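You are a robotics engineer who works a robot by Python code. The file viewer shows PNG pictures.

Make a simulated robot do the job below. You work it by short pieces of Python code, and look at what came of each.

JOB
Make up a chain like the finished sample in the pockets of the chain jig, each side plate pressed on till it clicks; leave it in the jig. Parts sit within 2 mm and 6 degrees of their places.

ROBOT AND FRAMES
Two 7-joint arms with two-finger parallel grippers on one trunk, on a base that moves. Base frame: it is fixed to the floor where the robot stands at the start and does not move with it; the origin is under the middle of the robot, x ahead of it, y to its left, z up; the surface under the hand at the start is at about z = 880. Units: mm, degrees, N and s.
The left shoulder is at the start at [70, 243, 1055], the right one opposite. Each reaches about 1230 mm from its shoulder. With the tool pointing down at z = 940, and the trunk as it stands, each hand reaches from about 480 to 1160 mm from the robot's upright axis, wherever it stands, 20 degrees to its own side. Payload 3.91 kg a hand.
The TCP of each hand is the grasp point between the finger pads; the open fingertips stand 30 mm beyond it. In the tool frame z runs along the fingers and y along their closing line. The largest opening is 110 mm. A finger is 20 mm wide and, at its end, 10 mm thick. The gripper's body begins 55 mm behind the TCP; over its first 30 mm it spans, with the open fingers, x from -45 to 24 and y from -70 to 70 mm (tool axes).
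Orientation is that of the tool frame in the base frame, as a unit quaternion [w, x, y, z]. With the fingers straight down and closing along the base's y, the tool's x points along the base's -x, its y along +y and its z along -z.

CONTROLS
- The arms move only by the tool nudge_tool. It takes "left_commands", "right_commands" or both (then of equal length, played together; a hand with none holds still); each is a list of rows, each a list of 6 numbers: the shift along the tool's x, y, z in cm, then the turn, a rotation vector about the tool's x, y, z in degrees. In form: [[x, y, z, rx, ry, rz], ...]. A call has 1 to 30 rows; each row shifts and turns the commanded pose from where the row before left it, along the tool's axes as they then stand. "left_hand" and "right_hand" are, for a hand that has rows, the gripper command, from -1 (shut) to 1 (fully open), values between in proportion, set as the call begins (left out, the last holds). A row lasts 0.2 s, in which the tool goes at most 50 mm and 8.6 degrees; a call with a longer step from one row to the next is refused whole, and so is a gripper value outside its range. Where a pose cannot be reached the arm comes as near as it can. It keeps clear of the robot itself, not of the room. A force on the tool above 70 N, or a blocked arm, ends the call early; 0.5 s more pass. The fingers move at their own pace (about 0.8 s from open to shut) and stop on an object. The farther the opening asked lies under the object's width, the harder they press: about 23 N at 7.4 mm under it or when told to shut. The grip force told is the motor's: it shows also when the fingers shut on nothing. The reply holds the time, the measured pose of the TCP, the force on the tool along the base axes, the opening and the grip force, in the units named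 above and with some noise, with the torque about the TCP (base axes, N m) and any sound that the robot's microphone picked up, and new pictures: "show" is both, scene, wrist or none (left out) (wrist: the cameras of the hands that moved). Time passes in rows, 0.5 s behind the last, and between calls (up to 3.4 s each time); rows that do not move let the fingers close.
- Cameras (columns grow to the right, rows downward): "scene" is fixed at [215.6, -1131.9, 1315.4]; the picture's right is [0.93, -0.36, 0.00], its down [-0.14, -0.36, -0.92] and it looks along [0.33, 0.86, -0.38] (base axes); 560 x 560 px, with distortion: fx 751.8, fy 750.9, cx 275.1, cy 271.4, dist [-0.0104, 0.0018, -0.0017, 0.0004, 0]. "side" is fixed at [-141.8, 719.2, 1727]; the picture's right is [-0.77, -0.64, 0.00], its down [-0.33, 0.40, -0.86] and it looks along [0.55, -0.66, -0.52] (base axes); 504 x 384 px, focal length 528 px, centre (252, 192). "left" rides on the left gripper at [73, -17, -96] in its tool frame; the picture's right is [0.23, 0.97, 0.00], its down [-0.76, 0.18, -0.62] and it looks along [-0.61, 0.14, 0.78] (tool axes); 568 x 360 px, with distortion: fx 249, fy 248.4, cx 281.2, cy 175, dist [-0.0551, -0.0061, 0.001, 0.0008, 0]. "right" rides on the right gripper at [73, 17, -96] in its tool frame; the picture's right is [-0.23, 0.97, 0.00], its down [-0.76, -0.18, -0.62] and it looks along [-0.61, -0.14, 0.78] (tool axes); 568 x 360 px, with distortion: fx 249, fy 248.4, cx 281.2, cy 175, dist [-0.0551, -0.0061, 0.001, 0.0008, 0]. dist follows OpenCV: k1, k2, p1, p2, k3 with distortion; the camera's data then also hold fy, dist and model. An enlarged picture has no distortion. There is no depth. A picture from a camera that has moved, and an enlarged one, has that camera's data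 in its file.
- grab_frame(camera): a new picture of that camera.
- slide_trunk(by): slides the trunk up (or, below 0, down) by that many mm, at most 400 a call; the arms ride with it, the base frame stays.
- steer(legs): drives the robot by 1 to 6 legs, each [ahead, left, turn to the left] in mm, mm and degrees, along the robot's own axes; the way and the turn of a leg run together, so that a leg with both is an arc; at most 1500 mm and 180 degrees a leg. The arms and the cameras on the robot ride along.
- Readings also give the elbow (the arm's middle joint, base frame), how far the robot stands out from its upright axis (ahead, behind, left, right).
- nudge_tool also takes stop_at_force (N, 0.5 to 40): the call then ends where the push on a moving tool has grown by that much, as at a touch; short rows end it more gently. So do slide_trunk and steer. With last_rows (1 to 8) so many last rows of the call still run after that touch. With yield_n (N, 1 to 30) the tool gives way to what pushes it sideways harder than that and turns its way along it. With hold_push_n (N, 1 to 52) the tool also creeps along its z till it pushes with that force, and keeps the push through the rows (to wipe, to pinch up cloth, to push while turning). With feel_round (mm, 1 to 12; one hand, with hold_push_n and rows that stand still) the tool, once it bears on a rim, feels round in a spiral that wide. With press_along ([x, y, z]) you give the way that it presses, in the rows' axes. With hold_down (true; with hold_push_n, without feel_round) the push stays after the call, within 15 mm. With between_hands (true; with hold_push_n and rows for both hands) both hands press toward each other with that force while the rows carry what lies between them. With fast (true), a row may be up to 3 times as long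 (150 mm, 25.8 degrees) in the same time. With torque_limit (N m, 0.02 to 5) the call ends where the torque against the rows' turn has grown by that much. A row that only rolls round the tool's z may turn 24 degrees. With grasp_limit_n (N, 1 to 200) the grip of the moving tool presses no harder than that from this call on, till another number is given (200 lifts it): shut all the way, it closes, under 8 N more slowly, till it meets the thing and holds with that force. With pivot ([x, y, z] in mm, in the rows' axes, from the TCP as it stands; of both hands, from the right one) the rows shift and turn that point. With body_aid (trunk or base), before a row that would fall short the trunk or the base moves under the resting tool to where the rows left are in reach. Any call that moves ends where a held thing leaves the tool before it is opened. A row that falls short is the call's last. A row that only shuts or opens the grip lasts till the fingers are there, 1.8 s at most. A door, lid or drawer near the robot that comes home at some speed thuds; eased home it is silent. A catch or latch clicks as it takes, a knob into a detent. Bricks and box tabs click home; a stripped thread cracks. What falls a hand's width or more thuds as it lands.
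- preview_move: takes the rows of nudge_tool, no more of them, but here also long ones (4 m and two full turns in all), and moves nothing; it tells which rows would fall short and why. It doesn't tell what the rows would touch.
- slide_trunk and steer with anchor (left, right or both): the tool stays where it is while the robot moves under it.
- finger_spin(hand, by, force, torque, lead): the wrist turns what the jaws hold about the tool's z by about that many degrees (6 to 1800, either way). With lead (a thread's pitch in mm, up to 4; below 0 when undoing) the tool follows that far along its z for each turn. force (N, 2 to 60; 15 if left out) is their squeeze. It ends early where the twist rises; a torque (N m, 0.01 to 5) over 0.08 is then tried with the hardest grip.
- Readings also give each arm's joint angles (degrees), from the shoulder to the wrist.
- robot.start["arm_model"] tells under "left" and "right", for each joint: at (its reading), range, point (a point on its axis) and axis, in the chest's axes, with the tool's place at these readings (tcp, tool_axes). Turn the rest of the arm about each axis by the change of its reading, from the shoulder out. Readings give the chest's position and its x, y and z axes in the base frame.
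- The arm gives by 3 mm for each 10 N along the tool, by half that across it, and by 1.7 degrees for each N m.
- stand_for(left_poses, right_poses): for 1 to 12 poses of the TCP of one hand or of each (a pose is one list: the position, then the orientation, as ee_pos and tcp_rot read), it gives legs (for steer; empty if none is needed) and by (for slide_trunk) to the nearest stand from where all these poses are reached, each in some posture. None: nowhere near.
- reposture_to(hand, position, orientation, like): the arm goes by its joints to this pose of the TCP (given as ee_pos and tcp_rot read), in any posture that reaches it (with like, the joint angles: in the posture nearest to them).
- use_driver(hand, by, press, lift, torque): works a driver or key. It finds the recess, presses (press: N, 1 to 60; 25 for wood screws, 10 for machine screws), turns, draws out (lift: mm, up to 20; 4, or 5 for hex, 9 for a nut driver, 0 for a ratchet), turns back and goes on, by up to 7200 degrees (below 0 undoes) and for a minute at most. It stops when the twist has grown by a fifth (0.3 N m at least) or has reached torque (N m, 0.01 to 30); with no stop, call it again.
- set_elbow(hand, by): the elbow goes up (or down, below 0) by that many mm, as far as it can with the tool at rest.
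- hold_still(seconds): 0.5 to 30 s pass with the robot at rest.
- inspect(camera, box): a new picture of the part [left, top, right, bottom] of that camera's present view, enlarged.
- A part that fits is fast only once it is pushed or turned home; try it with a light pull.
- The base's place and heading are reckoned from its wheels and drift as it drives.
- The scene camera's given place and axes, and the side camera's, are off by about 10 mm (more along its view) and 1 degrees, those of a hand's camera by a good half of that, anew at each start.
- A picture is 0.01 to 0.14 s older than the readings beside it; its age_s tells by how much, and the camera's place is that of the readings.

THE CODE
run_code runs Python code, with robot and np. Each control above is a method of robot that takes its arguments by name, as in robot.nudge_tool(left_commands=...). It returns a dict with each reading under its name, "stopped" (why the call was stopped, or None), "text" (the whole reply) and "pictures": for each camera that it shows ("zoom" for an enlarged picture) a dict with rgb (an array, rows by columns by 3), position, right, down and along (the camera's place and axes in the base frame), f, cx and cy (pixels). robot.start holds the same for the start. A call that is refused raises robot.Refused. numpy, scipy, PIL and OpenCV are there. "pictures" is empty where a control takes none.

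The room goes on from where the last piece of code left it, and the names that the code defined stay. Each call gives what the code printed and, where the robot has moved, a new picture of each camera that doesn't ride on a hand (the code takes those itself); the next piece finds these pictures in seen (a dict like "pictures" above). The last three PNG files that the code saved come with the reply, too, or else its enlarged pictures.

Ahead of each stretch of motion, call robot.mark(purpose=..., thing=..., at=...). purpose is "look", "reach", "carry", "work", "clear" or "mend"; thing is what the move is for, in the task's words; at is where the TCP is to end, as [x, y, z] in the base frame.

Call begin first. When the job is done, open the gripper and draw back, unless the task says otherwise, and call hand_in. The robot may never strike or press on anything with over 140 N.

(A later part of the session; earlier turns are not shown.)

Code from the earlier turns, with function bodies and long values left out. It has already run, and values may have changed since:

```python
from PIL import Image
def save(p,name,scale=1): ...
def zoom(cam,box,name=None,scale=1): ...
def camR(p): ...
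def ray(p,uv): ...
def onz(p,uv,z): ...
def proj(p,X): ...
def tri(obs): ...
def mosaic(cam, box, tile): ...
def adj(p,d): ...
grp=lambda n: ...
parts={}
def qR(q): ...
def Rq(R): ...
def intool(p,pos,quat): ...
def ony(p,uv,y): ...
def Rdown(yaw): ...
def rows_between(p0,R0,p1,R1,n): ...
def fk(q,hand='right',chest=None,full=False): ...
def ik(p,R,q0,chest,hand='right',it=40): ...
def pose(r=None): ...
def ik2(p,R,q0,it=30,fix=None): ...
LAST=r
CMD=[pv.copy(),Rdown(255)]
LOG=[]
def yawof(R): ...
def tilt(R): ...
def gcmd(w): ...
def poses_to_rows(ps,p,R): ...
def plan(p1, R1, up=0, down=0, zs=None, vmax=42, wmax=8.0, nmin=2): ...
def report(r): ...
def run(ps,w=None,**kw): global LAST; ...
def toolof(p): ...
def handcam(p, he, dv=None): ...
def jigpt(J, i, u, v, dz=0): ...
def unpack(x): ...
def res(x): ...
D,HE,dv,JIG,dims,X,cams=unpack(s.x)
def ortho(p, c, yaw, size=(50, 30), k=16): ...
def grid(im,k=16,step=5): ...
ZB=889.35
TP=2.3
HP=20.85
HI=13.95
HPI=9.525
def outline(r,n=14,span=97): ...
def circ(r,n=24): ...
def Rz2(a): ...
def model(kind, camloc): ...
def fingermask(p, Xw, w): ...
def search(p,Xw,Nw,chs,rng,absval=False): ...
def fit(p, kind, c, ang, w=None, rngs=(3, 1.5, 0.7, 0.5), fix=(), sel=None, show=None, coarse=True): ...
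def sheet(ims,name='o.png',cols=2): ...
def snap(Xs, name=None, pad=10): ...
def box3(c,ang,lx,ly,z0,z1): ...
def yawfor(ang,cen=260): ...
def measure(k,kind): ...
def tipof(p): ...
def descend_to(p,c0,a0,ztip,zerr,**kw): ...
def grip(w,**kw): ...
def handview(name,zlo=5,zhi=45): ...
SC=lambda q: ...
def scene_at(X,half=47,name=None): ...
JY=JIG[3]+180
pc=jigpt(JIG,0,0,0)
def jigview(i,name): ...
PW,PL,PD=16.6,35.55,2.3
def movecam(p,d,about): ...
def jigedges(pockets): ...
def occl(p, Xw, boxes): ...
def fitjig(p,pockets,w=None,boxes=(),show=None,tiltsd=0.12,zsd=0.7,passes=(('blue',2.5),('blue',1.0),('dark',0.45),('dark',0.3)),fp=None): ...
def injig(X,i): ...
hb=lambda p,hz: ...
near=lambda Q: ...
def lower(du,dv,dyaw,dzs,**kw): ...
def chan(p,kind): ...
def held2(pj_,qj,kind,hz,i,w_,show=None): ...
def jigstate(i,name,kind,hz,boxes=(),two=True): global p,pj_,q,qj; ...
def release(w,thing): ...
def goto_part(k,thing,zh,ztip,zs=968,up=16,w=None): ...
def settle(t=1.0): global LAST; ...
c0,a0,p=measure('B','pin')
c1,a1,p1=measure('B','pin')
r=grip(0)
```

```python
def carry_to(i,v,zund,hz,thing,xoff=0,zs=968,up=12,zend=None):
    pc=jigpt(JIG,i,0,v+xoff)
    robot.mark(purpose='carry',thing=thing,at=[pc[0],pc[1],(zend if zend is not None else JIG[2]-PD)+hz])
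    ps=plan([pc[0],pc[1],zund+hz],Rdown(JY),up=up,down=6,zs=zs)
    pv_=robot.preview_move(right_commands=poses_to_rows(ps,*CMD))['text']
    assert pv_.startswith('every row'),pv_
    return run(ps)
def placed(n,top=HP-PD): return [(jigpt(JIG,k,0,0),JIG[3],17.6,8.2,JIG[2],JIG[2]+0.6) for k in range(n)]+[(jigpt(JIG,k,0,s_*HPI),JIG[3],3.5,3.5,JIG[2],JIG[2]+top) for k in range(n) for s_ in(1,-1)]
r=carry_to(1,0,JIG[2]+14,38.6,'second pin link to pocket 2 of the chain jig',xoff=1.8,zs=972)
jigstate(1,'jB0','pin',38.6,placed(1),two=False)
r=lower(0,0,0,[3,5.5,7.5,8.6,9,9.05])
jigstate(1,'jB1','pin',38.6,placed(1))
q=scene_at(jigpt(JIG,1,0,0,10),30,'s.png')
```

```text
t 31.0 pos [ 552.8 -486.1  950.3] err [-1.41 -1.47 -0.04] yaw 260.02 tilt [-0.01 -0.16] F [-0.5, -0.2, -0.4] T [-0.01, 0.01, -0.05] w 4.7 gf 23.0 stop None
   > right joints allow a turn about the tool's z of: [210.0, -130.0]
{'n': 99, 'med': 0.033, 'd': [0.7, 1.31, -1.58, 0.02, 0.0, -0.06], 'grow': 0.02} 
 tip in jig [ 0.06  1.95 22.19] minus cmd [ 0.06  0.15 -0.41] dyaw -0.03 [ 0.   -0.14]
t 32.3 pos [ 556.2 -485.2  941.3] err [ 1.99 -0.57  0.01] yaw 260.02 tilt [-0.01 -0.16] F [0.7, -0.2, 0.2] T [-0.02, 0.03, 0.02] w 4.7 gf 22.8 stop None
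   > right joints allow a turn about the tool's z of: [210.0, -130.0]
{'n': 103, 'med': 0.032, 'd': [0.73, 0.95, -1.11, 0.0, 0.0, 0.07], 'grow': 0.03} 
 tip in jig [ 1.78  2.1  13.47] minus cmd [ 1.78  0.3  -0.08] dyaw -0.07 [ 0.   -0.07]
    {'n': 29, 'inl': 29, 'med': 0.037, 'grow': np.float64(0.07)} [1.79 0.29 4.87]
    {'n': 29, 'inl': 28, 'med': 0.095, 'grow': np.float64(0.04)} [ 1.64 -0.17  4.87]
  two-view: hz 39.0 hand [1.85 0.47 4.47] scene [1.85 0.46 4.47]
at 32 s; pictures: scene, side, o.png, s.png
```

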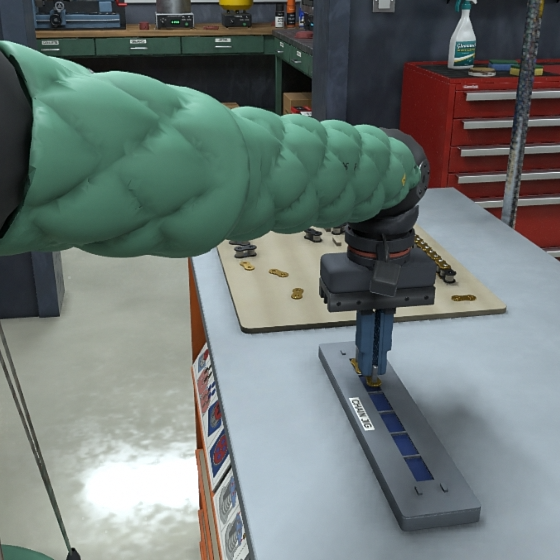

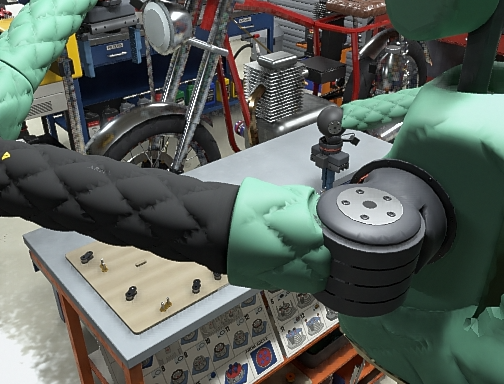

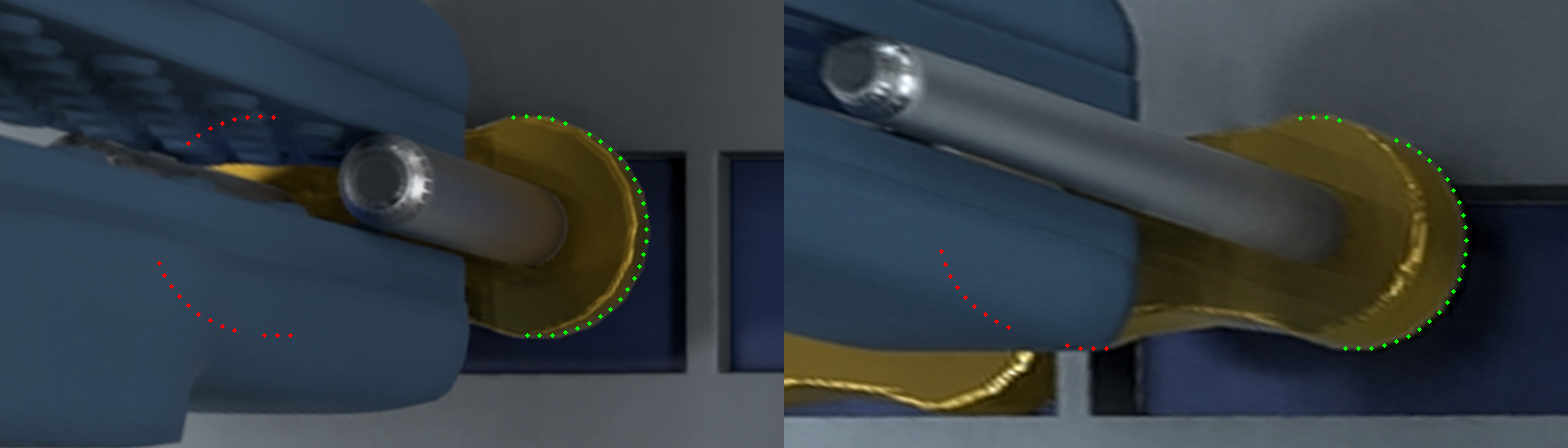

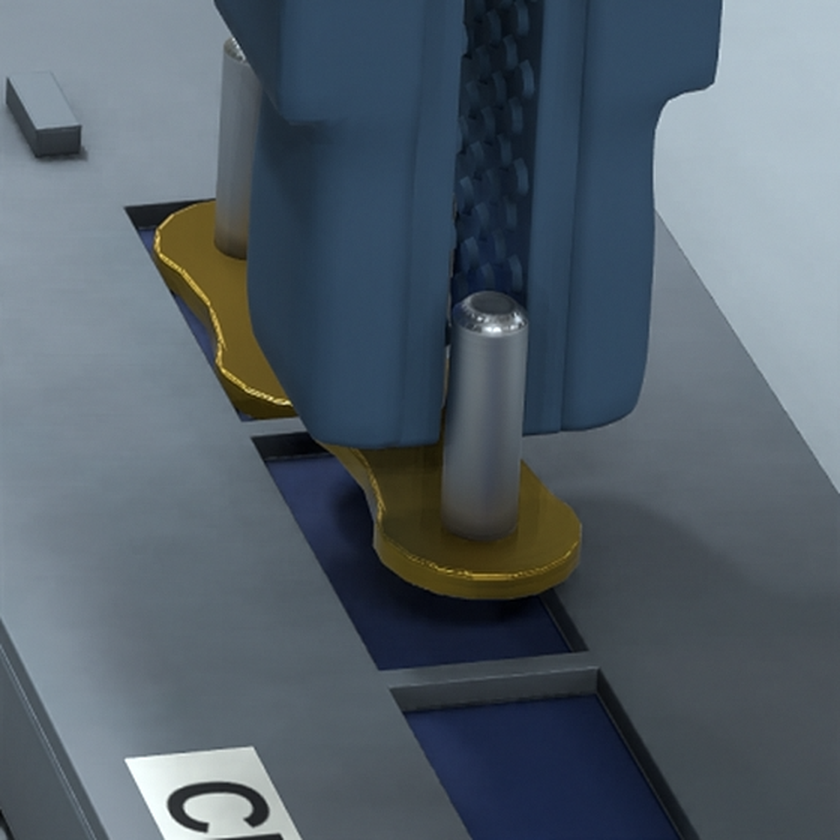

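```python
for c_,R_,r_ in LOG:
    print(r_['time_s'],c_,'err',np.array(r_['right_ee_pos'])-c_,'q',r_['right_joint angles'],'el',r_['right_elbow'],'ch',r_['chest position'],r_['chest axes'][2][:2],r_['trunk travel left (down, up)'])
```

```text
12.8 [ 581.42 -281.44  956.  ] err [-0.22  1.84  2.  ] q [49.1, 61.1, -65.9, 126.8, 66.9, -90.9, -79.9] el [298.7, -699.6, 1157.2] ch [11.5, -2.3, 1336.8] [0.0093, -0.002] [-783.0, 157.0]
14.6 [ 652.48 -283.4   950.  ] err [ 0.22 -1.3   1.5 ] q [51.7, 56.8, -65.5, 117.5, 67.8, -91.2, -87.1] el [333.1, -676.0, 1147.3] ch [12.8, -2.8, 1337.5] [0.0098, -0.0018] [-783.0, 157.0]
16.0 [ 651.88 -283.01  927.  ] err [0.22 0.21 0.4 ] q [50.3, 56.4, -66.3, 116.5, 66.3, -89.6, -87.9] el [332.3, -674.0, 1140.2] ch [12.6, -2.8, 1337.5] [0.0097, -0.0018] [-783.0, 157.0]
16.8 [ 651.88 -283.01  927.  ] err [ 0.42 -0.29  0.7 ] q [50.3, 56.4, -66.3, 116.5, 66.4, -89.6, -87.9] el [332.3, -674.0, 1140.2] ch [12.7, -2.8, 1337.5] [0.0097, -0.0018] [-783.0, 157.0]
19.8 [ 560.48 -448.87  941.39] err [-1.18 -1.33 -0.69] q [39.0, 77.9, -58.6, 123.4, 71.2, -79.5, -35.9] el [175.0, -766.1, 1236.0] ch [11.7, -4.2, 1337.4] [0.0087, -0.0028] [-783.0, 157.0]
21.3 [ 560.45 -448.    933.99] err [-0.25 -1.    1.21] q [38.7, 77.5, -58.7, 123.1, 70.9, -79.3, -35.4] el [178.3, -766.5, 1232.2] ch [11.2, -4.0, 1337.4] [0.0083, -0.0027] [-783.0, 157.0]
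22.4 [ 559.81 -448.45  933.09] err [ 0.89 -1.95  1.01] q [38.6, 77.4, -58.8, 123.0, 70.7, -79.4, -35.4] el [177.9, -760.5, 1231.5] ch [11.2, -4.2, 1337.4] [0.0083, -0.0028] [-783.0, 157.0]
23.2 [ 559.81 -448.45  933.09] err [-0.31  0.45 -0.69] q [38.6, 77.3, -58.8, 123.0, 70.7, -79.4, -35.4] el [178.6, -763.3, 1230.9] ch [11.7, -4.0, 1337.4] [0.0087, -0.0027] [-783.0, 157.0]
25.6 [ 724.45 -264.08  950.  ] err [ 0.05 -3.32 -1.2 ] q [50.7, 49.3, -60.1, 108.3, 65.8, -95.5, -10.8] el [372.6, -629.8, 1112.1] ch [13.6, -2.9, 1336.6] [0.0099, -0.0017] [-783.0, 157.0]
27.5 [ 723.84 -261.52  928.  ] err [-0.64 -1.58 -1.4 ] q [49.6, 48.6, -60.8, 107.2, 64.5, -94.1, -11.5] el [371.2, -626.1, 1102.8] ch [13.8, -2.6, 1336.5] [0.0101, -0.0015] [-783.0, 157.0]
28.2 [ 723.84 -261.52  928.  ] err [-0.94 -1.48 -1.1 ] q [49.6, 48.6, -60.8, 107.3, 64.6, -94.2, -11.5] el [371.2, -626.2, 1105.8] ch [13.9, -2.5, 1336.5] [0.0102, -0.0014] [-783.0, 157.0]
31.0 [ 554.21 -484.63  950.34] err [-1.41 -1.47 -0.04] q [38.4, 81.5, -58.0, 122.9, 73.1, -77.6, -38.9] el [154.6, -773.8, 1265.8] ch [11.3, -4.5, 1337.5] [0.0086, -0.003] [-783.0, 157.0]
32.3 [ 554.21 -484.63  941.29] err [ 1.99 -0.57  0.01] q [37.9, 81.0, -58.3, 122.2, 72.4, -77.1, -39.0] el [158.4, -769.9, 1261.2] ch [11.2, -4.4, 1337.5] [0.0085, -0.0029] [-783.0, 157.0]
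at 32 s; pictures: none, as the robot has not moved
```

```python
r=lower(-1.8,-0.45,0,[0.8,2.0,2.8])
jigstate(1,'jB2','pin',39.0,placed(1))
```

```text
t 33.1 pos [ 552.8 -484.3  938.5] err [0.44 0.46 0.01] yaw 260.02 tilt [-0.01 -0.16] F [-0.9, 0.2, -0.4] T [-0.03, 0.0, 0.01] w 4.7 gf 22.7 stop None
   > right joints allow a turn about the tool's z of: [210.0, -130.0]
{'n': 84, 'med': 0.02, 'd': [0.64, 1.7, -0.7, 0.03, 0.01, -0.04], 'grow': -0.04} 
 tip in jig [-0.82  1.77 10.65] minus cmd [ 0.98  0.42 -0.1 ] dyaw -0.01 [ 0.07 -0.1 ]
    {'n': 29, 'inl': 29, 'med': 0.043, 'grow': np.float64(0.09)} [-0.77  0.12  1.65]
    {'n': 29, 'inl': 26, 'med': 0.088, 'grow': np.float64(0.14)} [-0.33  1.71  1.65]
  two-view: hz 37.62 hand [-0.98 -0.49  3.03] scene [-1.07 -0.48  3.03]
at 33 s; pictures: scene, side, o.png
```

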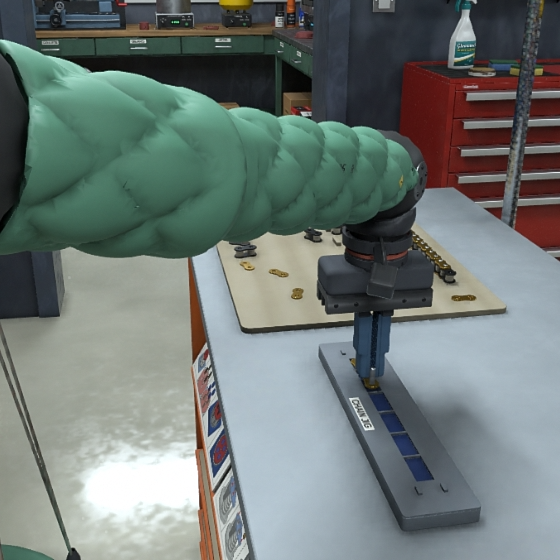

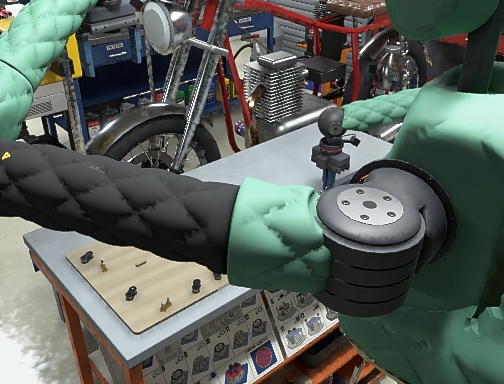

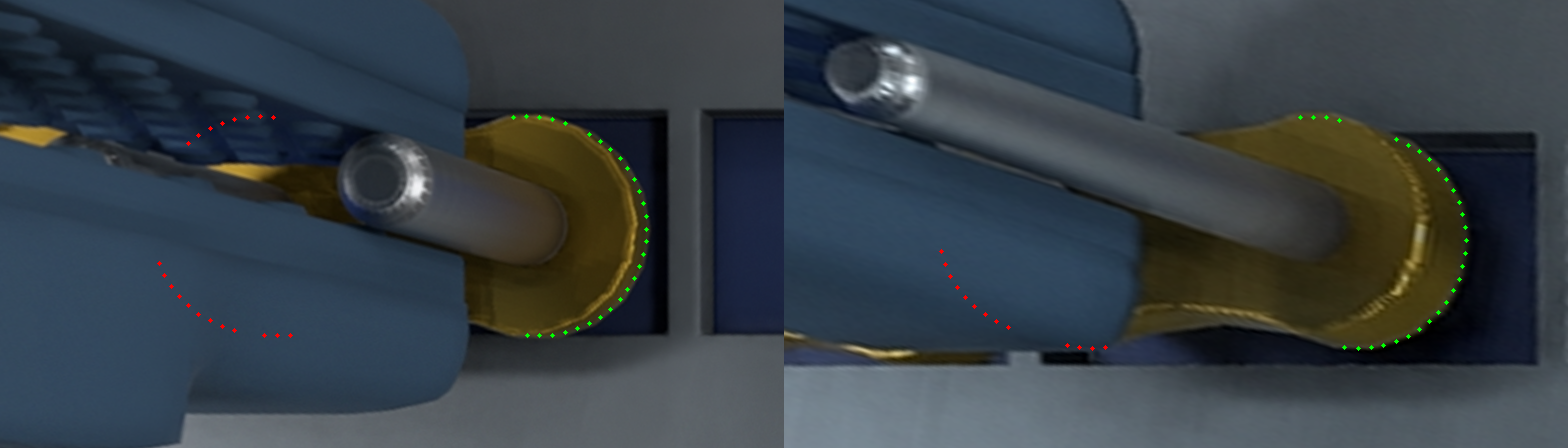

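```python
print(p.get('age_s'),q.get('age_s'))
settle(0.5)
jigstate(1,'jB3','pin',39.0,placed(1)); print(p.get('age_s'),q.get('age_s'))
```

```text
0.1 0.118
t 33.6 pos [ 552.9 -484.2  938.7] err [0.54 0.56 0.21] yaw 260.02 tilt [-0.01 -0.16] F [-0.2, -0.6, -0.1] T [-0.01, 0.0, 0.0] w 4.7 gf 22.9 stop None
   > left_mean force: [0.18, 0.24, 0.11]
   > right_mean force: [-0.01, -0.33, 0.14]
{'n': 84, 'med': 0.016, 'd': [0.59, 1.64, -0.81, 0.02, 0.01, -0.04], 'grow': -0.03} 
 tip in jig [-0.75  1.82 10.75] minus cmd [ 1.05  0.47 -0.  ] dyaw -0.00 [ 0.09 -0.1 ]
    {'n': 29, 'inl': 29, 'med': 0.041, 'grow': np.float64(0.1)} [-0.69  0.19  1.75]
    {'n': 29, 'inl': 26, 'med': 0.071, 'grow': np.float64(0.13)} [-0.43  1.26  1.75]
  two-view: hz 38.06 hand [-0.83 -0.23  2.69] scene [-0.94 -0.23  2.69]
0.11 0.095
at 34 s; pictures: scene, side, o.png
```

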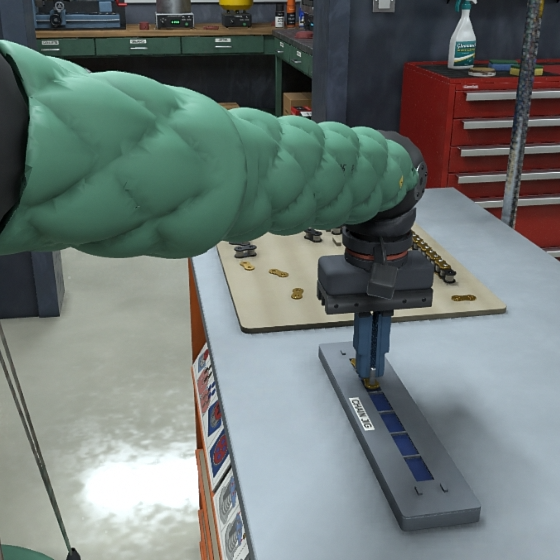

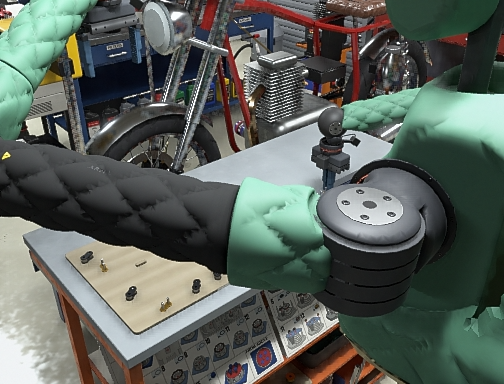

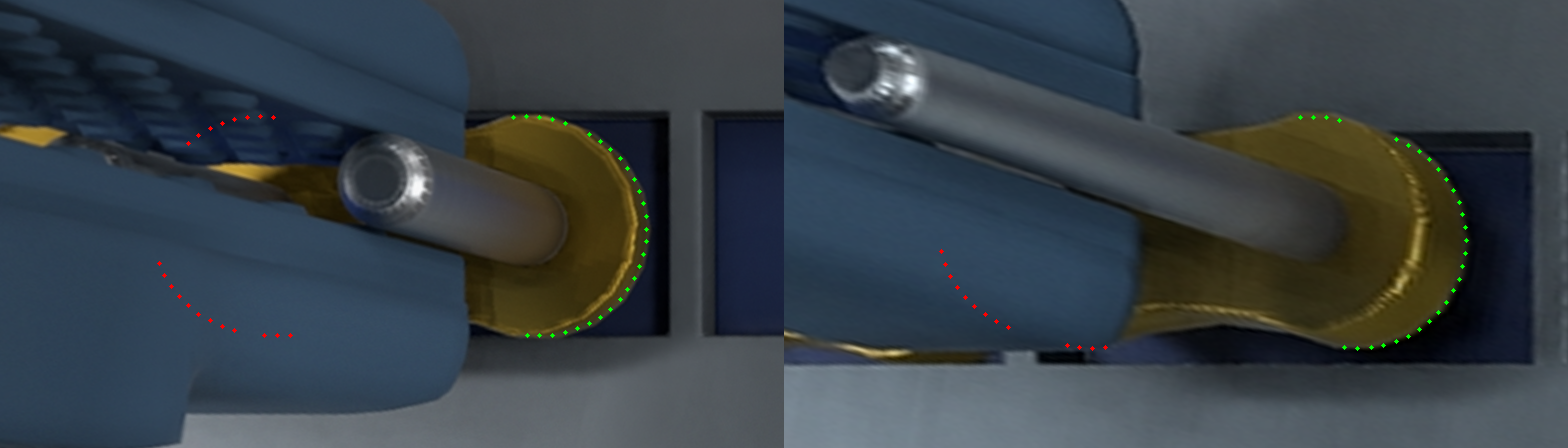

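```python
r=lower(1.05,0.15,0,[0.6,1.6,3.0,4.6,5.7,5.7,5.7])
jigstate(1,'jB4','pin',38.5,placed(1),two=False)
q=scene_at(jigpt(JIG,1,0,0,5),25,'s.png')
```

```text
t 35.0 pos [ 553.5 -484.9  934.2] err [ 0.08 -0.11  1.41] yaw 260.02 tilt [-0.07  0.09] F [-0.7, 1.0, 1.6] T [0.02, 0.03, 0.0] w 4.7 gf 23.8 stop None
   > left_mean force: [0.16, -0.1, 0.14]
   > right_mean force: [0.27, 0.74, 2.42]
   > right joints allow a turn about the tool's z of: [210.0, -130.0]
{'n': 84, 'med': 0.021, 'd': [0.75, 1.05, -1.41, 0.01, 0.0, 0.02], 'grow': -0.04} 
 tip in jig [0.3  2.23 5.83] minus cmd [1.05 0.73 0.78] dyaw 0.03 [-0.03  0.18]
at 35 s; pictures: scene, side, s.png
```

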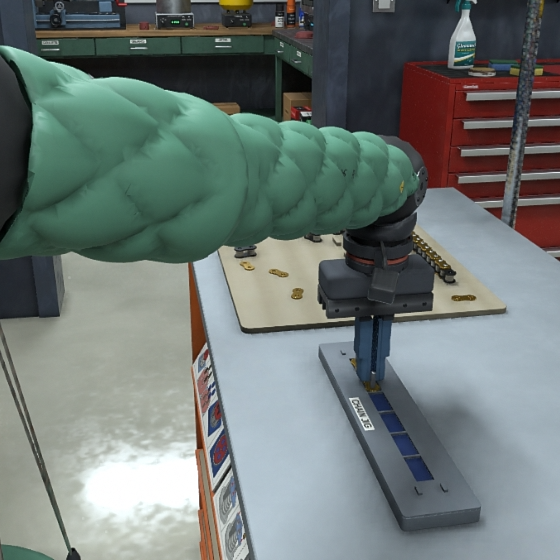

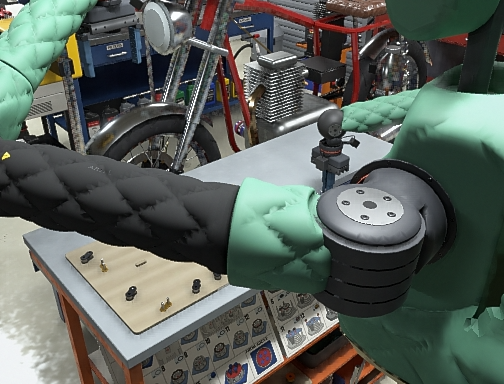

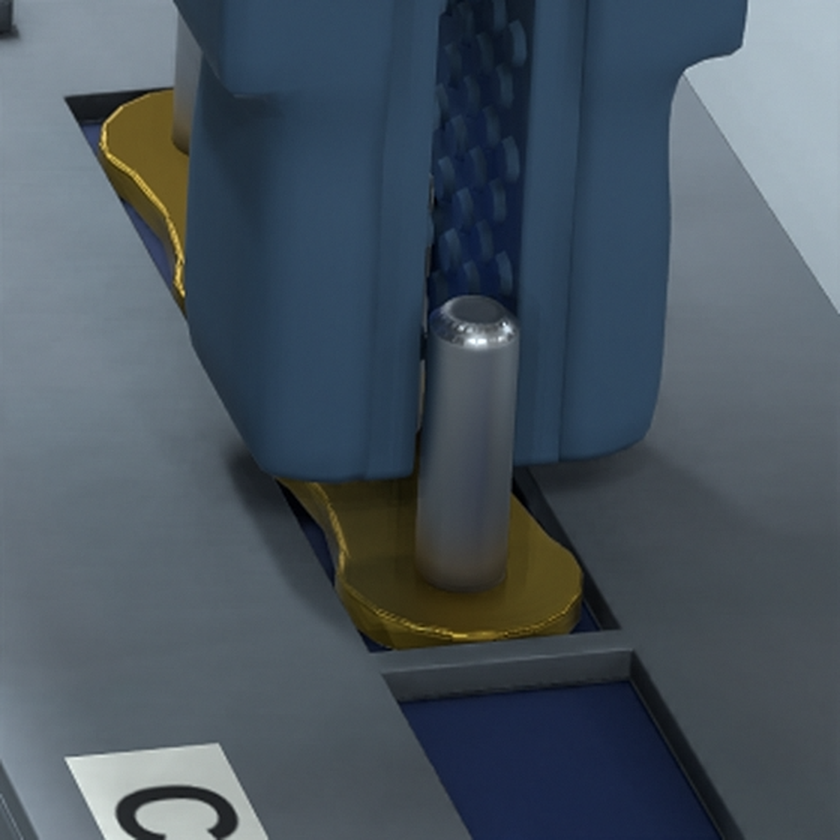

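```python
def descend_to(p,c0,a0,ztip,zerr=0.3,keep=0.35,**kw):
    err=tipof(p)[:2]-CMD[0][:2]; d=c0[:2]-keep*err-CMD[0][:2]; dy=a0-yawof(p['tR']); dy=(dy+180)%360-180
    z0=CMD[0][2]; z1=ztip+30-zerr
    ps=[(np.r_[CMD[0][:2]+d*f,z0+(z1-z0)*s_],Rdown(yawof(CMD[1])+dy*f)) for f,s_ in((0.8,0.25),(1,0.6),(1,0.88),(1,1))]
    return run(ps,**kw)
def fetch_pin(k,thing):
    global c0,a0,p
    goto_part(k,thing,950,898,zs=972,up=18); settle(0.5)
    c0,a0,p=measure(k,'pin')
release(24,'second pin link')
fetch_pin('C','third pin link')
print(LAST['right_joint angles'],LAST['right_elbow'])
```

```text
t 35.8 pos [ 552.4 -484.4  933.9] err [-1.02  0.39  1.11] yaw 260.02 tilt [-0.15  0.18] F [0.1, -0.2, 0.1] T [0.01, -0.05, -0.01] w 23.7 gf 0.2 stop None
   > left_mean force: [-0.02, -0.28, -0.3]
   > right_mean force: [-0.49, 0.31, 0.89]
   > right joints allow a turn about the tool's z of: [210.0, -130.0]
t 39.1 pos [ 741.5 -158.6  950.4] err [ 1.25 -0.79  0.4 ] yaw 342.28 tilt [-0.23  0.04] F [0.7, -0.9, -0.8] T [0.02, 0.02, -0.07] w 23.7 gf 0.0 stop None
   > right joints allow a turn about the tool's z of: [290.0, -70.0]
t 39.6 pos [ 741.6 -158.6  950.2] err [ 1.35 -0.79  0.2 ] yaw 342.17 tilt [-0.23  0.04] F [0.4, -0.6, -0.1] T [0.0, -0.01, 0.06] w 23.7 gf 0.0 stop None
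   > left_mean force: [-0.45, -0.21, 0.51]
   > right_mean force: [-0.16, 0.24, 0.37]
part C [ 740.82 -157.45  889.35] 342.23 {'n': 49, 'inl': 49, 'med': 0.052, 'grow': np.float64(0.06)} vs map [0.57 0.36] -0.2 | cam tcp [ 741.52 -158.03  950.29] err [ 1.27 -0.23  0.29] yaw 342.23 [-0.39  0.09]
[58.0, 40.6, -69.2, 105.2, 66.4, -94.8, -103.1] [444.6, -570.2, 1122.3]
at 40 s; pictures: scene, side, o.png
```

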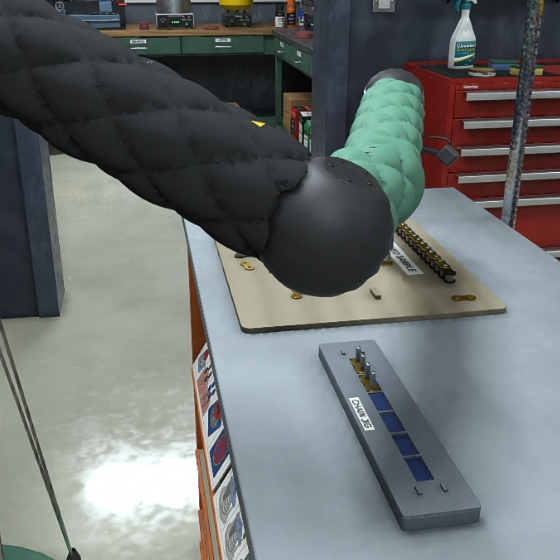

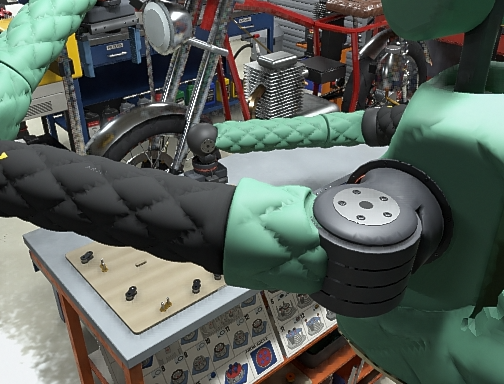

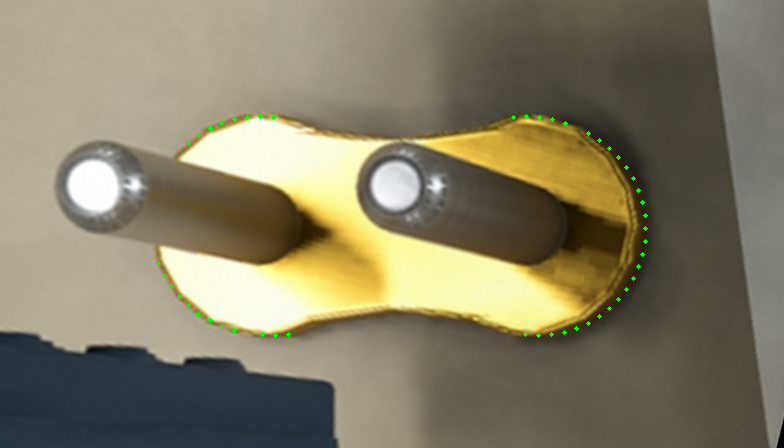

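```python
JOFF=np.array([0.9,0.45])  # hand (in jig frame) minus command, when settled
def carry_to(i,v,zund,hz,thing,xoff=0,zs=968,up=12,zend=None):
    pc=jigpt(JIG,i,-JOFF[0],v+xoff-JOFF[1])
    robot.mark(purpose='carry',thing=thing,at=[pc[0],pc[1],(zend if zend is not None else JIG[2]-PD)+hz])
    ps=plan([pc[0],pc[1],zund+hz],Rdown(JY),up=up,down=6,zs=zs)
    pv_=robot.preview_move(right_commands=poses_to_rows(ps,*CMD))['text']
    assert pv_.startswith('every row'),pv_
    return run(ps)
def inhand(k,kind):
    global c0,a0
    pp=snap(box3(c0,a0,21,12,ZB,ZB+{'pin':HP,'inner':HI,'side':TP}[kind]),'held'+k); sh=[]
    c1,a1,info=fit(pp,kind,c0,yawof(pp['tR']),w=LAST['right_gripper_width'],fix=('ang',),sel=near,coarse=False,show=sh)
    rel=pp['tR'].T@(c1-pp['tp']); print('in hand',rel,info); return rel,sh[0]
def pin_to_jig(k,i,thing):
    descend_to(p,c0,a0,898); grip(0)
    assert 3.5<LAST['right_gripper_width']<6.5
    rel,im=inhand(k,'pin'); Image.fromarray(im).save('h.png')
    carry_to(i,0,JIG[2]+13,38.5,thing,xoff=float(np.clip(rel[0],-2.5,2.5)),zs=972)
    lower(0,0,0,[3,5.8,8,9.3,9.8,9.85]); settle(0.5)
    return jigstate(i,'j'+k,'pin',38.5,placed(i))
out=pin_to_jig('C',2,'third pin link to pocket 3 of the chain jig')
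```

```text
t 40.7 pos [ 740.5 -159.5  928.3] err [ 0.06 -2.12  0.6 ] yaw 342.17 tilt [-0.23  0.04] F [-0.3, -0.2, 0.3] T [0.0, -0.01, 0.03] w 23.7 gf 0.1 stop None
   > right joints allow a turn about the tool's z of: [290.0, -70.0]
t 41.6 pos [ 741.2 -156.7  928.1] err [0.76 0.68 0.4 ] yaw 342.39 tilt [-0.36 -0.06] F [0.6, -0.8, 1.3] T [-0.01, -0.01, -0.06] w 4.7 gf 22.8 stop None
   > left_mean force: [0.04, -0.12, -0.22]
   > right_mean force: [0.2, -0.06, 0.69]
   > right joints allow a turn about the tool's z of: [290.0, -70.0]
in hand [-1.8  -0.17 40.03] {'n': 29, 'inl': 28, 'med': 0.055, 'grow': np.float64(0.07)}
t 45.7 pos [ 547.5 -524.5  950.3] err [1.46 1.49 1.06] yaw 260.27 tilt [-0.01 -0.16] F [0.2, 0.3, -0.2] T [0.02, 0.01, -0.01] w 4.7 gf 23.3 stop None
   > right joints allow a turn about the tool's z of: [210.0, -120.0]
t 47.0 pos [ 547.2 -525.9  940.5] err [1.16 0.09 1.11] yaw 260.27 tilt [-0.1  -0.24] F [-0.6, 0.1, 0.2] T [0.01, 0.03, -0.01] w 4.7 gf 23.2 stop None
   > right joints allow a turn about the tool's z of: [210.0, -120.0]
t 47.5 pos [ 547.1 -525.9  940.6] err [1.06 0.09 1.21] yaw 260.27 tilt [-0.1  -0.24] F [-1.1, 0.8, -0.3] T [0.01, 0.0, 0.03] w 4.7 gf 23.2 stop None
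   > left_mean force: [-0.01, 0.3, -0.22]
   > right_mean force: [-0.19, -0.15, -0.29]
{'n': 74, 'med': 0.009, 'd': [2.34, 0.81, -0.83, 0.02, 0.0, -0.08], 'grow': -0.06} 
 tip in jig [ 1.03 -1.52 10.94] minus cmd [ 1.93  0.72 -0.71] dyaw 0.25 [0.05 0.  ]
    {'n': 28, 'inl': 28, 'med': 0.041, 'grow': np.float64(0.03)} [ 0.95 -0.37  2.44]
    {'n': 29, 'inl': 29, 'med': 0.094, 'grow': np.float64(0.13)} [1.04 0.27 2.44]
  two-view: hz 37.88 hand [ 0.86 -0.67  3.07] scene [ 0.7  -0.66  3.07]
at 48 s; pictures: scene, side, h.png, o.png
```

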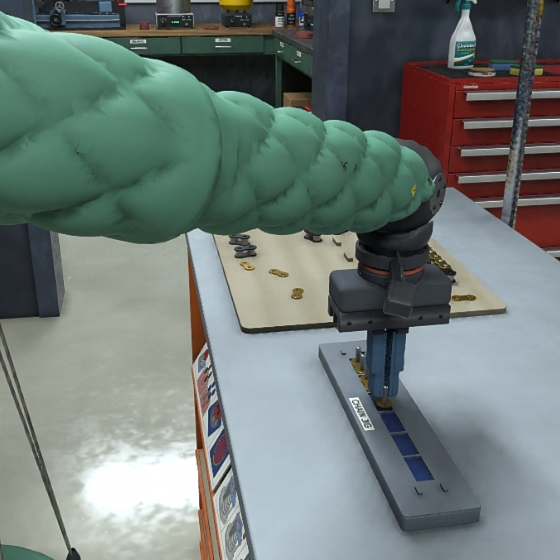

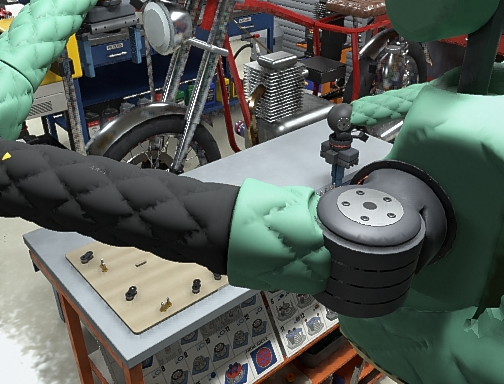

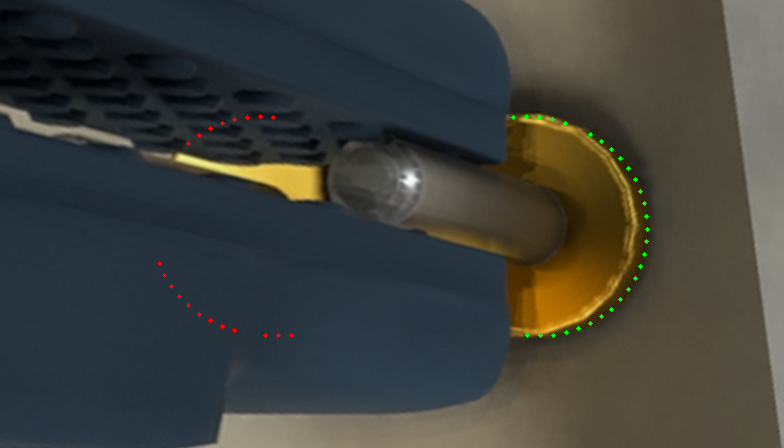

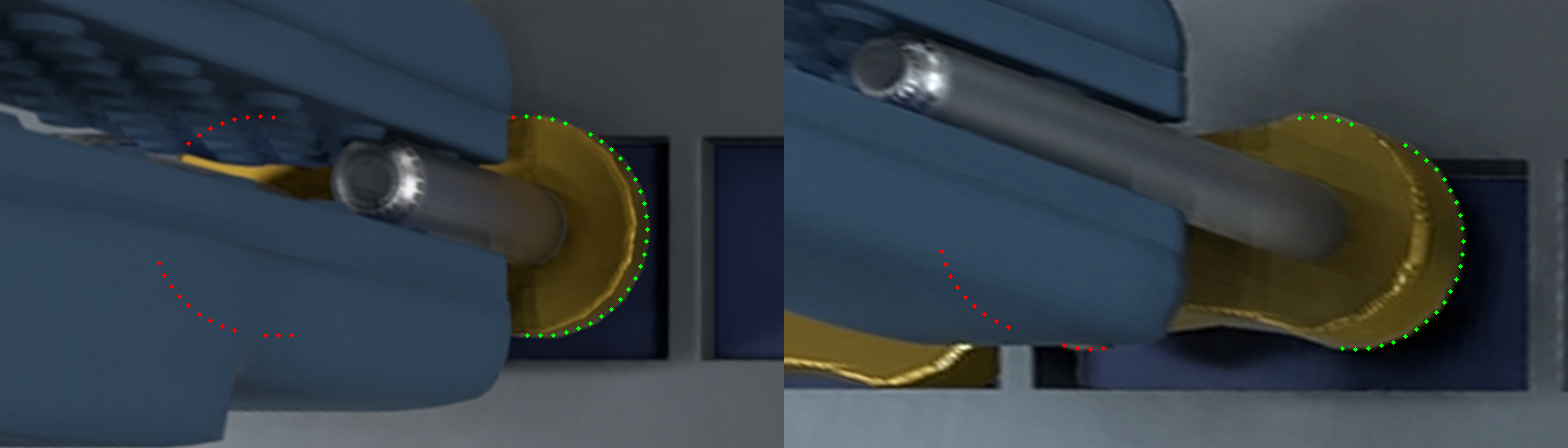

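```python
def seat_pin(i,du,dv,dyaw,h):
    lower(du,dv,dyaw,[0.5,1.5,h+0.2,h+1.9,h+3.0,h+3.0,h+3.0])
    jigstate(i,'js','pin',38.3,placed(i),two=False)
    scene_at(jigpt(JIG,i,0,0,5),27,'s.png')
seat_pin(2,-0.6,0.55,-0.2,2.9)
```

```text
t 49.0 pos [ 546.6 -525.   934.5] err [1.05 0.34 1.01] yaw 259.70 tilt [-0.01 -0.16] F [1.5, -1.0, 1.8] T [-0.06, -0.09, -0.01] w 4.7 gf 23.0 stop None
   > left_mean force: [0.06, -0.05, 0.11]
   > right_mean force: [1.06, -2.09, 1.92]
   > right joints allow a turn about the tool's z of: [210.0, -120.0]
{'n': 74, 'med': 0.023, 'd': [0.66, 1.07, -1.83, 0.04, 0.01, -0.02], 'grow': -0.03} 
 tip in jig [-0.22 -0.98  6.83] minus cmd [1.28 0.71 1.08] dyaw -0.24 [ 0.08 -0.07]
at 49 s; pictures: scene, side, s.png
```

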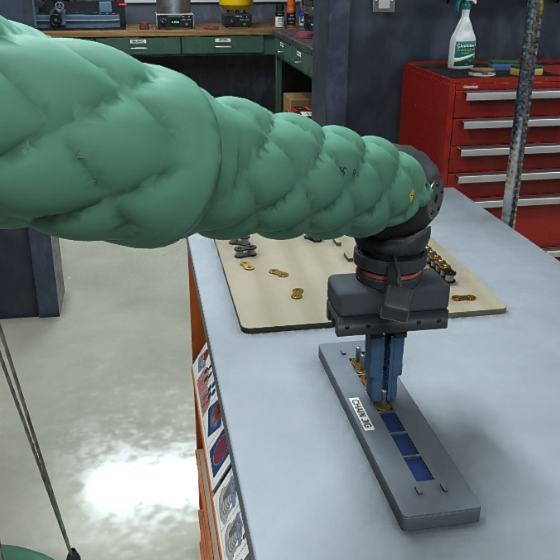

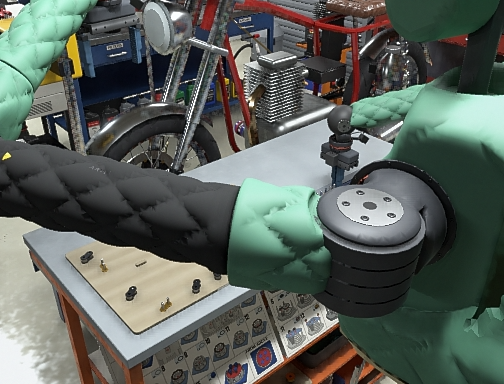

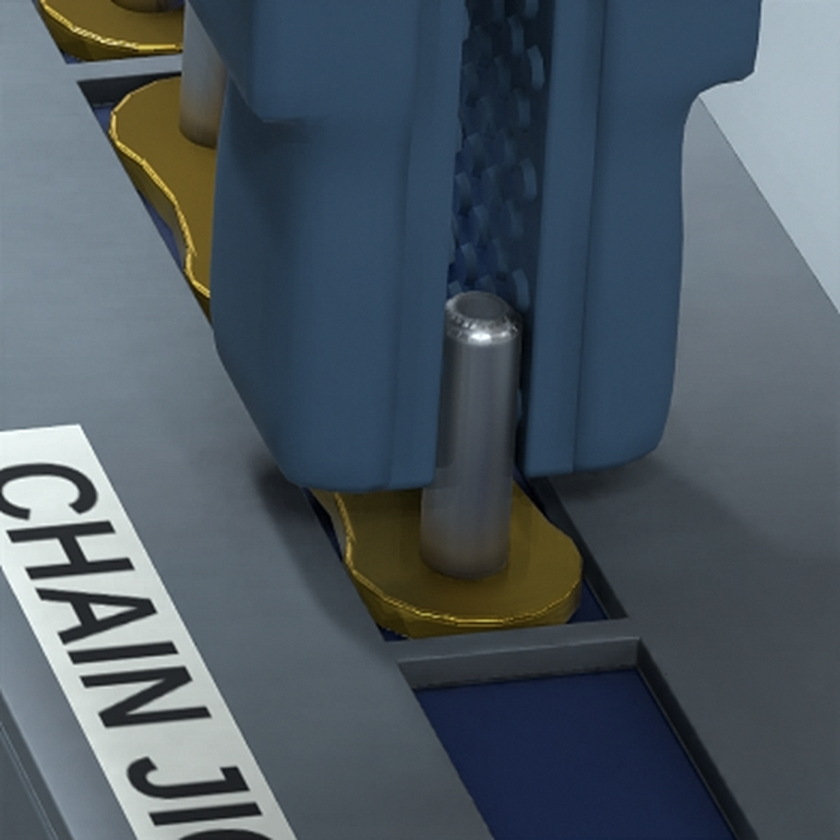

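```python
release(24,'third pin link')
fetch_pin('D','fourth pin link')
q=scene_at(jigpt(JIG,1,0,0,5),35,'s.png')
```

```text
t 49.6 pos [ 546.2 -524.9  934.4] err [0.65 0.44 0.91] yaw 259.70 tilt [-0.01 -0.16] F [0.1, -0.5, -0.3] T [-0.06, 0.03, 0.01] w 23.7 gf 0.1 stop None
   > left_mean force: [0.32, 0.12, -0.26]
   > right_mean force: [0.58, -1.26, 1.52]
   > right joints allow a turn about the tool's z of: [210.0, -120.0]
t 53.8 pos [ 761.3 -100.9  951.7] err [2.27 0.34 1.7 ] yaw 320.12 tilt [-0.15 -0.07] F [0.1, -0.9, 0.4] T [0.04, -0.02, -0.01] w 23.7 gf 0.0 stop None
   > right joints allow a turn about the tool's z of: [260.0, -90.0]
t 54.3 pos [ 761.2 -101.   951.7] err [2.17 0.24 1.7 ] yaw 320.12 tilt [-0.15 -0.07] F [-0.8, -0.5, 0.1] T [-0.01, 0.0, 0.0] w 23.7 gf 0.0 stop None
   > left_mean force: [0.13, -0.22, 0.1]
   > right_mean force: [0.0, -0.12, -0.04]
part D [ 759.46 -100.63  889.35] 319.19 {'n': 49, 'inl': 49, 'med': 0.055, 'grow': np.float64(0.09)} vs map [0.43 0.61] -0.8 | cam tcp [ 760.78 -100.71  953.23] err [1.75 0.54 3.23] yaw 320.07 [-0.15  0.02]
at 54 s; pictures: scene, side, o.png, s.png
```

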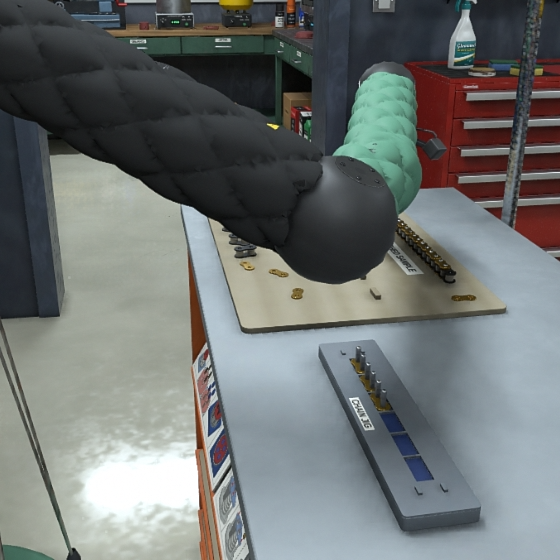

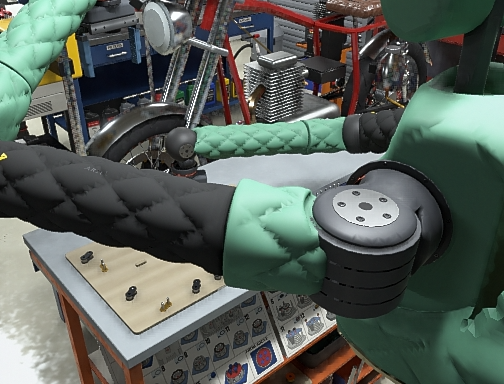

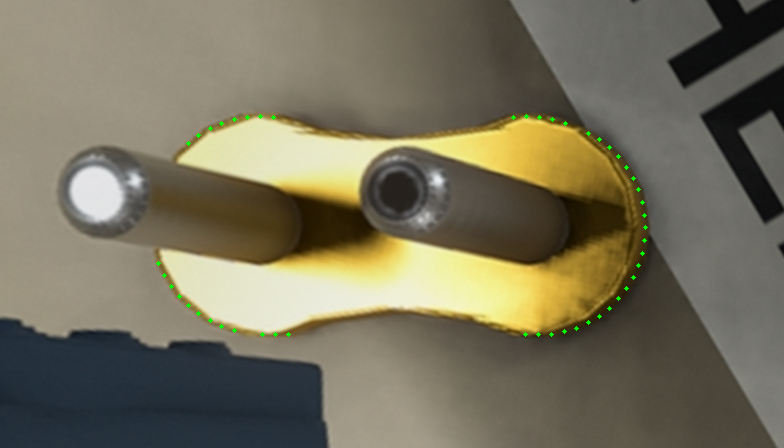

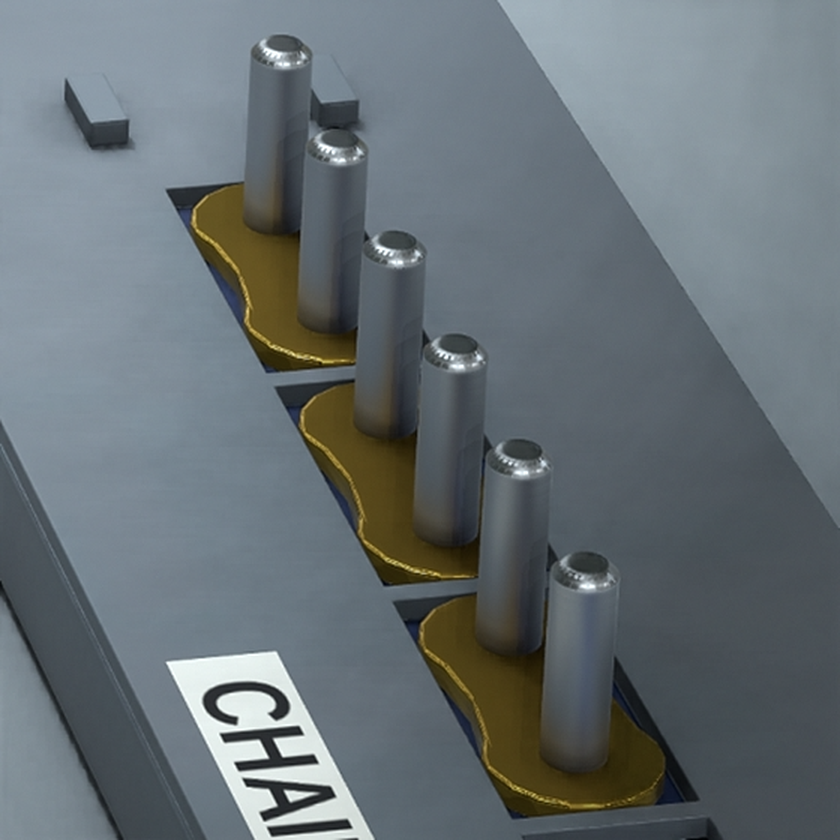

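```python
_snap0=snap
def snap(Xs,name=None,pad=10):
    h=_snap0(Xs,name,pad); d=0.45*(np.array(LAST['right_ee_pos'])-h['tp'])
    return movecam(h,np.r_[d,0,0,0],h['tp'])
c0,a0,p=measure('D','pin')
out=pin_to_jig('D',3,'fourth pin link to pocket 4 of the chain jig')
```

```text
part D [ 759.84 -101.04  889.35] 319.19 {'n': 49, 'inl': 49, 'med': 0.059, 'grow': np.float64(0.04)} vs map [0.81 0.2 ] -0.8 | cam tcp [ 760.97 -100.84  952.54] err [1.94 0.4  2.54] yaw 320.07 [-0.15  0.02]
t 55.4 pos [ 760.  -100.9  929.6] err [0.81 0.28 1.9 ] yaw 319.40 tilt [-0.36  0.01] F [0.3, -0.3, -0.1] T [0.02, 0.0, 0.01] w 23.7 gf 0.0 stop None
   > right joints allow a turn about the tool's z of: [270.0, -90.0]
t 56.2 pos [ 760.3 -101.   929.4] err [1.11 0.18 1.7 ] yaw 319.40 tilt [-0.36  0.01] F [-0.4, 0.4, 0.1] T [0.0, -0.02, 0.04] w 4.7 gf 23.1 stop None
   > left_mean force: [-0.02, -0.13, -0.14]
   > right_mean force: [-0.08, -0.01, 0.4]
   > right joints allow a turn about the tool's z of: [270.0, -90.0]
in hand [-1.67 -0.15 40.11] {'n': 29, 'inl': 26, 'med': 0.061, 'grow': np.float64(0.08)}
t 60.4 pos [ 538.7 -563.5  949.7] err [-0.78 -0.11  0.46] yaw 260.18 tilt [-0.26 -0.22] F [0.4, 0.5, 0.2] T [-0.01, 0.02, 0.02] w 4.7 gf 22.9 stop None
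   > right joints allow a turn about the tool's z of: [220.0, -120.0]
t 61.7 pos [ 540.3 -563.4  939.4] err [ 0.82 -0.01  0.01] yaw 260.18 tilt [-0.26 -0.22] F [-0.3, -0.7, -0.2] T [0.0, 0.0, 0.03] w 4.7 gf 23.2 stop None
   > right joints allow a turn about the tool's z of: [220.0, -120.0]
t 62.2 pos [ 540.4 -563.5  939.6] err [ 0.92 -0.11  0.21] yaw 260.18 tilt [-0.26 -0.22] F [0.5, -0.1, -1.1] T [0.0, 0.03, 0.01] w 4.7 gf 23.2 stop None
   > left_mean force: [0.01, -0.07, 0.39]
   > right_mean force: [-0.2, 0.03, -0.27]
{'n': 86, 'med': 0.031, 'd': [0.16, 0.64, -1.38, 0.03, 0.01, 0.02], 'grow': -0.05} 
 tip in jig [-0.13 -1.2  10.77] minus cmd [ 0.77  0.92 -0.88] dyaw 0.03 [-0.09 -0.08]
    {'n': 29, 'inl': 29, 'med': 0.032, 'grow': np.float64(0.06)} [-0.2  -0.21  2.27]
    {'n': 29, 'inl': 28, 'med': 0.074, 'grow': np.float64(0.13)} [-0.15  0.3   2.27]
  two-view: hz 37.94 hand [-0.28 -0.47  2.82] scene [-0.45 -0.48  2.82]
at 62 s; pictures: scene, side, h.png, o.png
```

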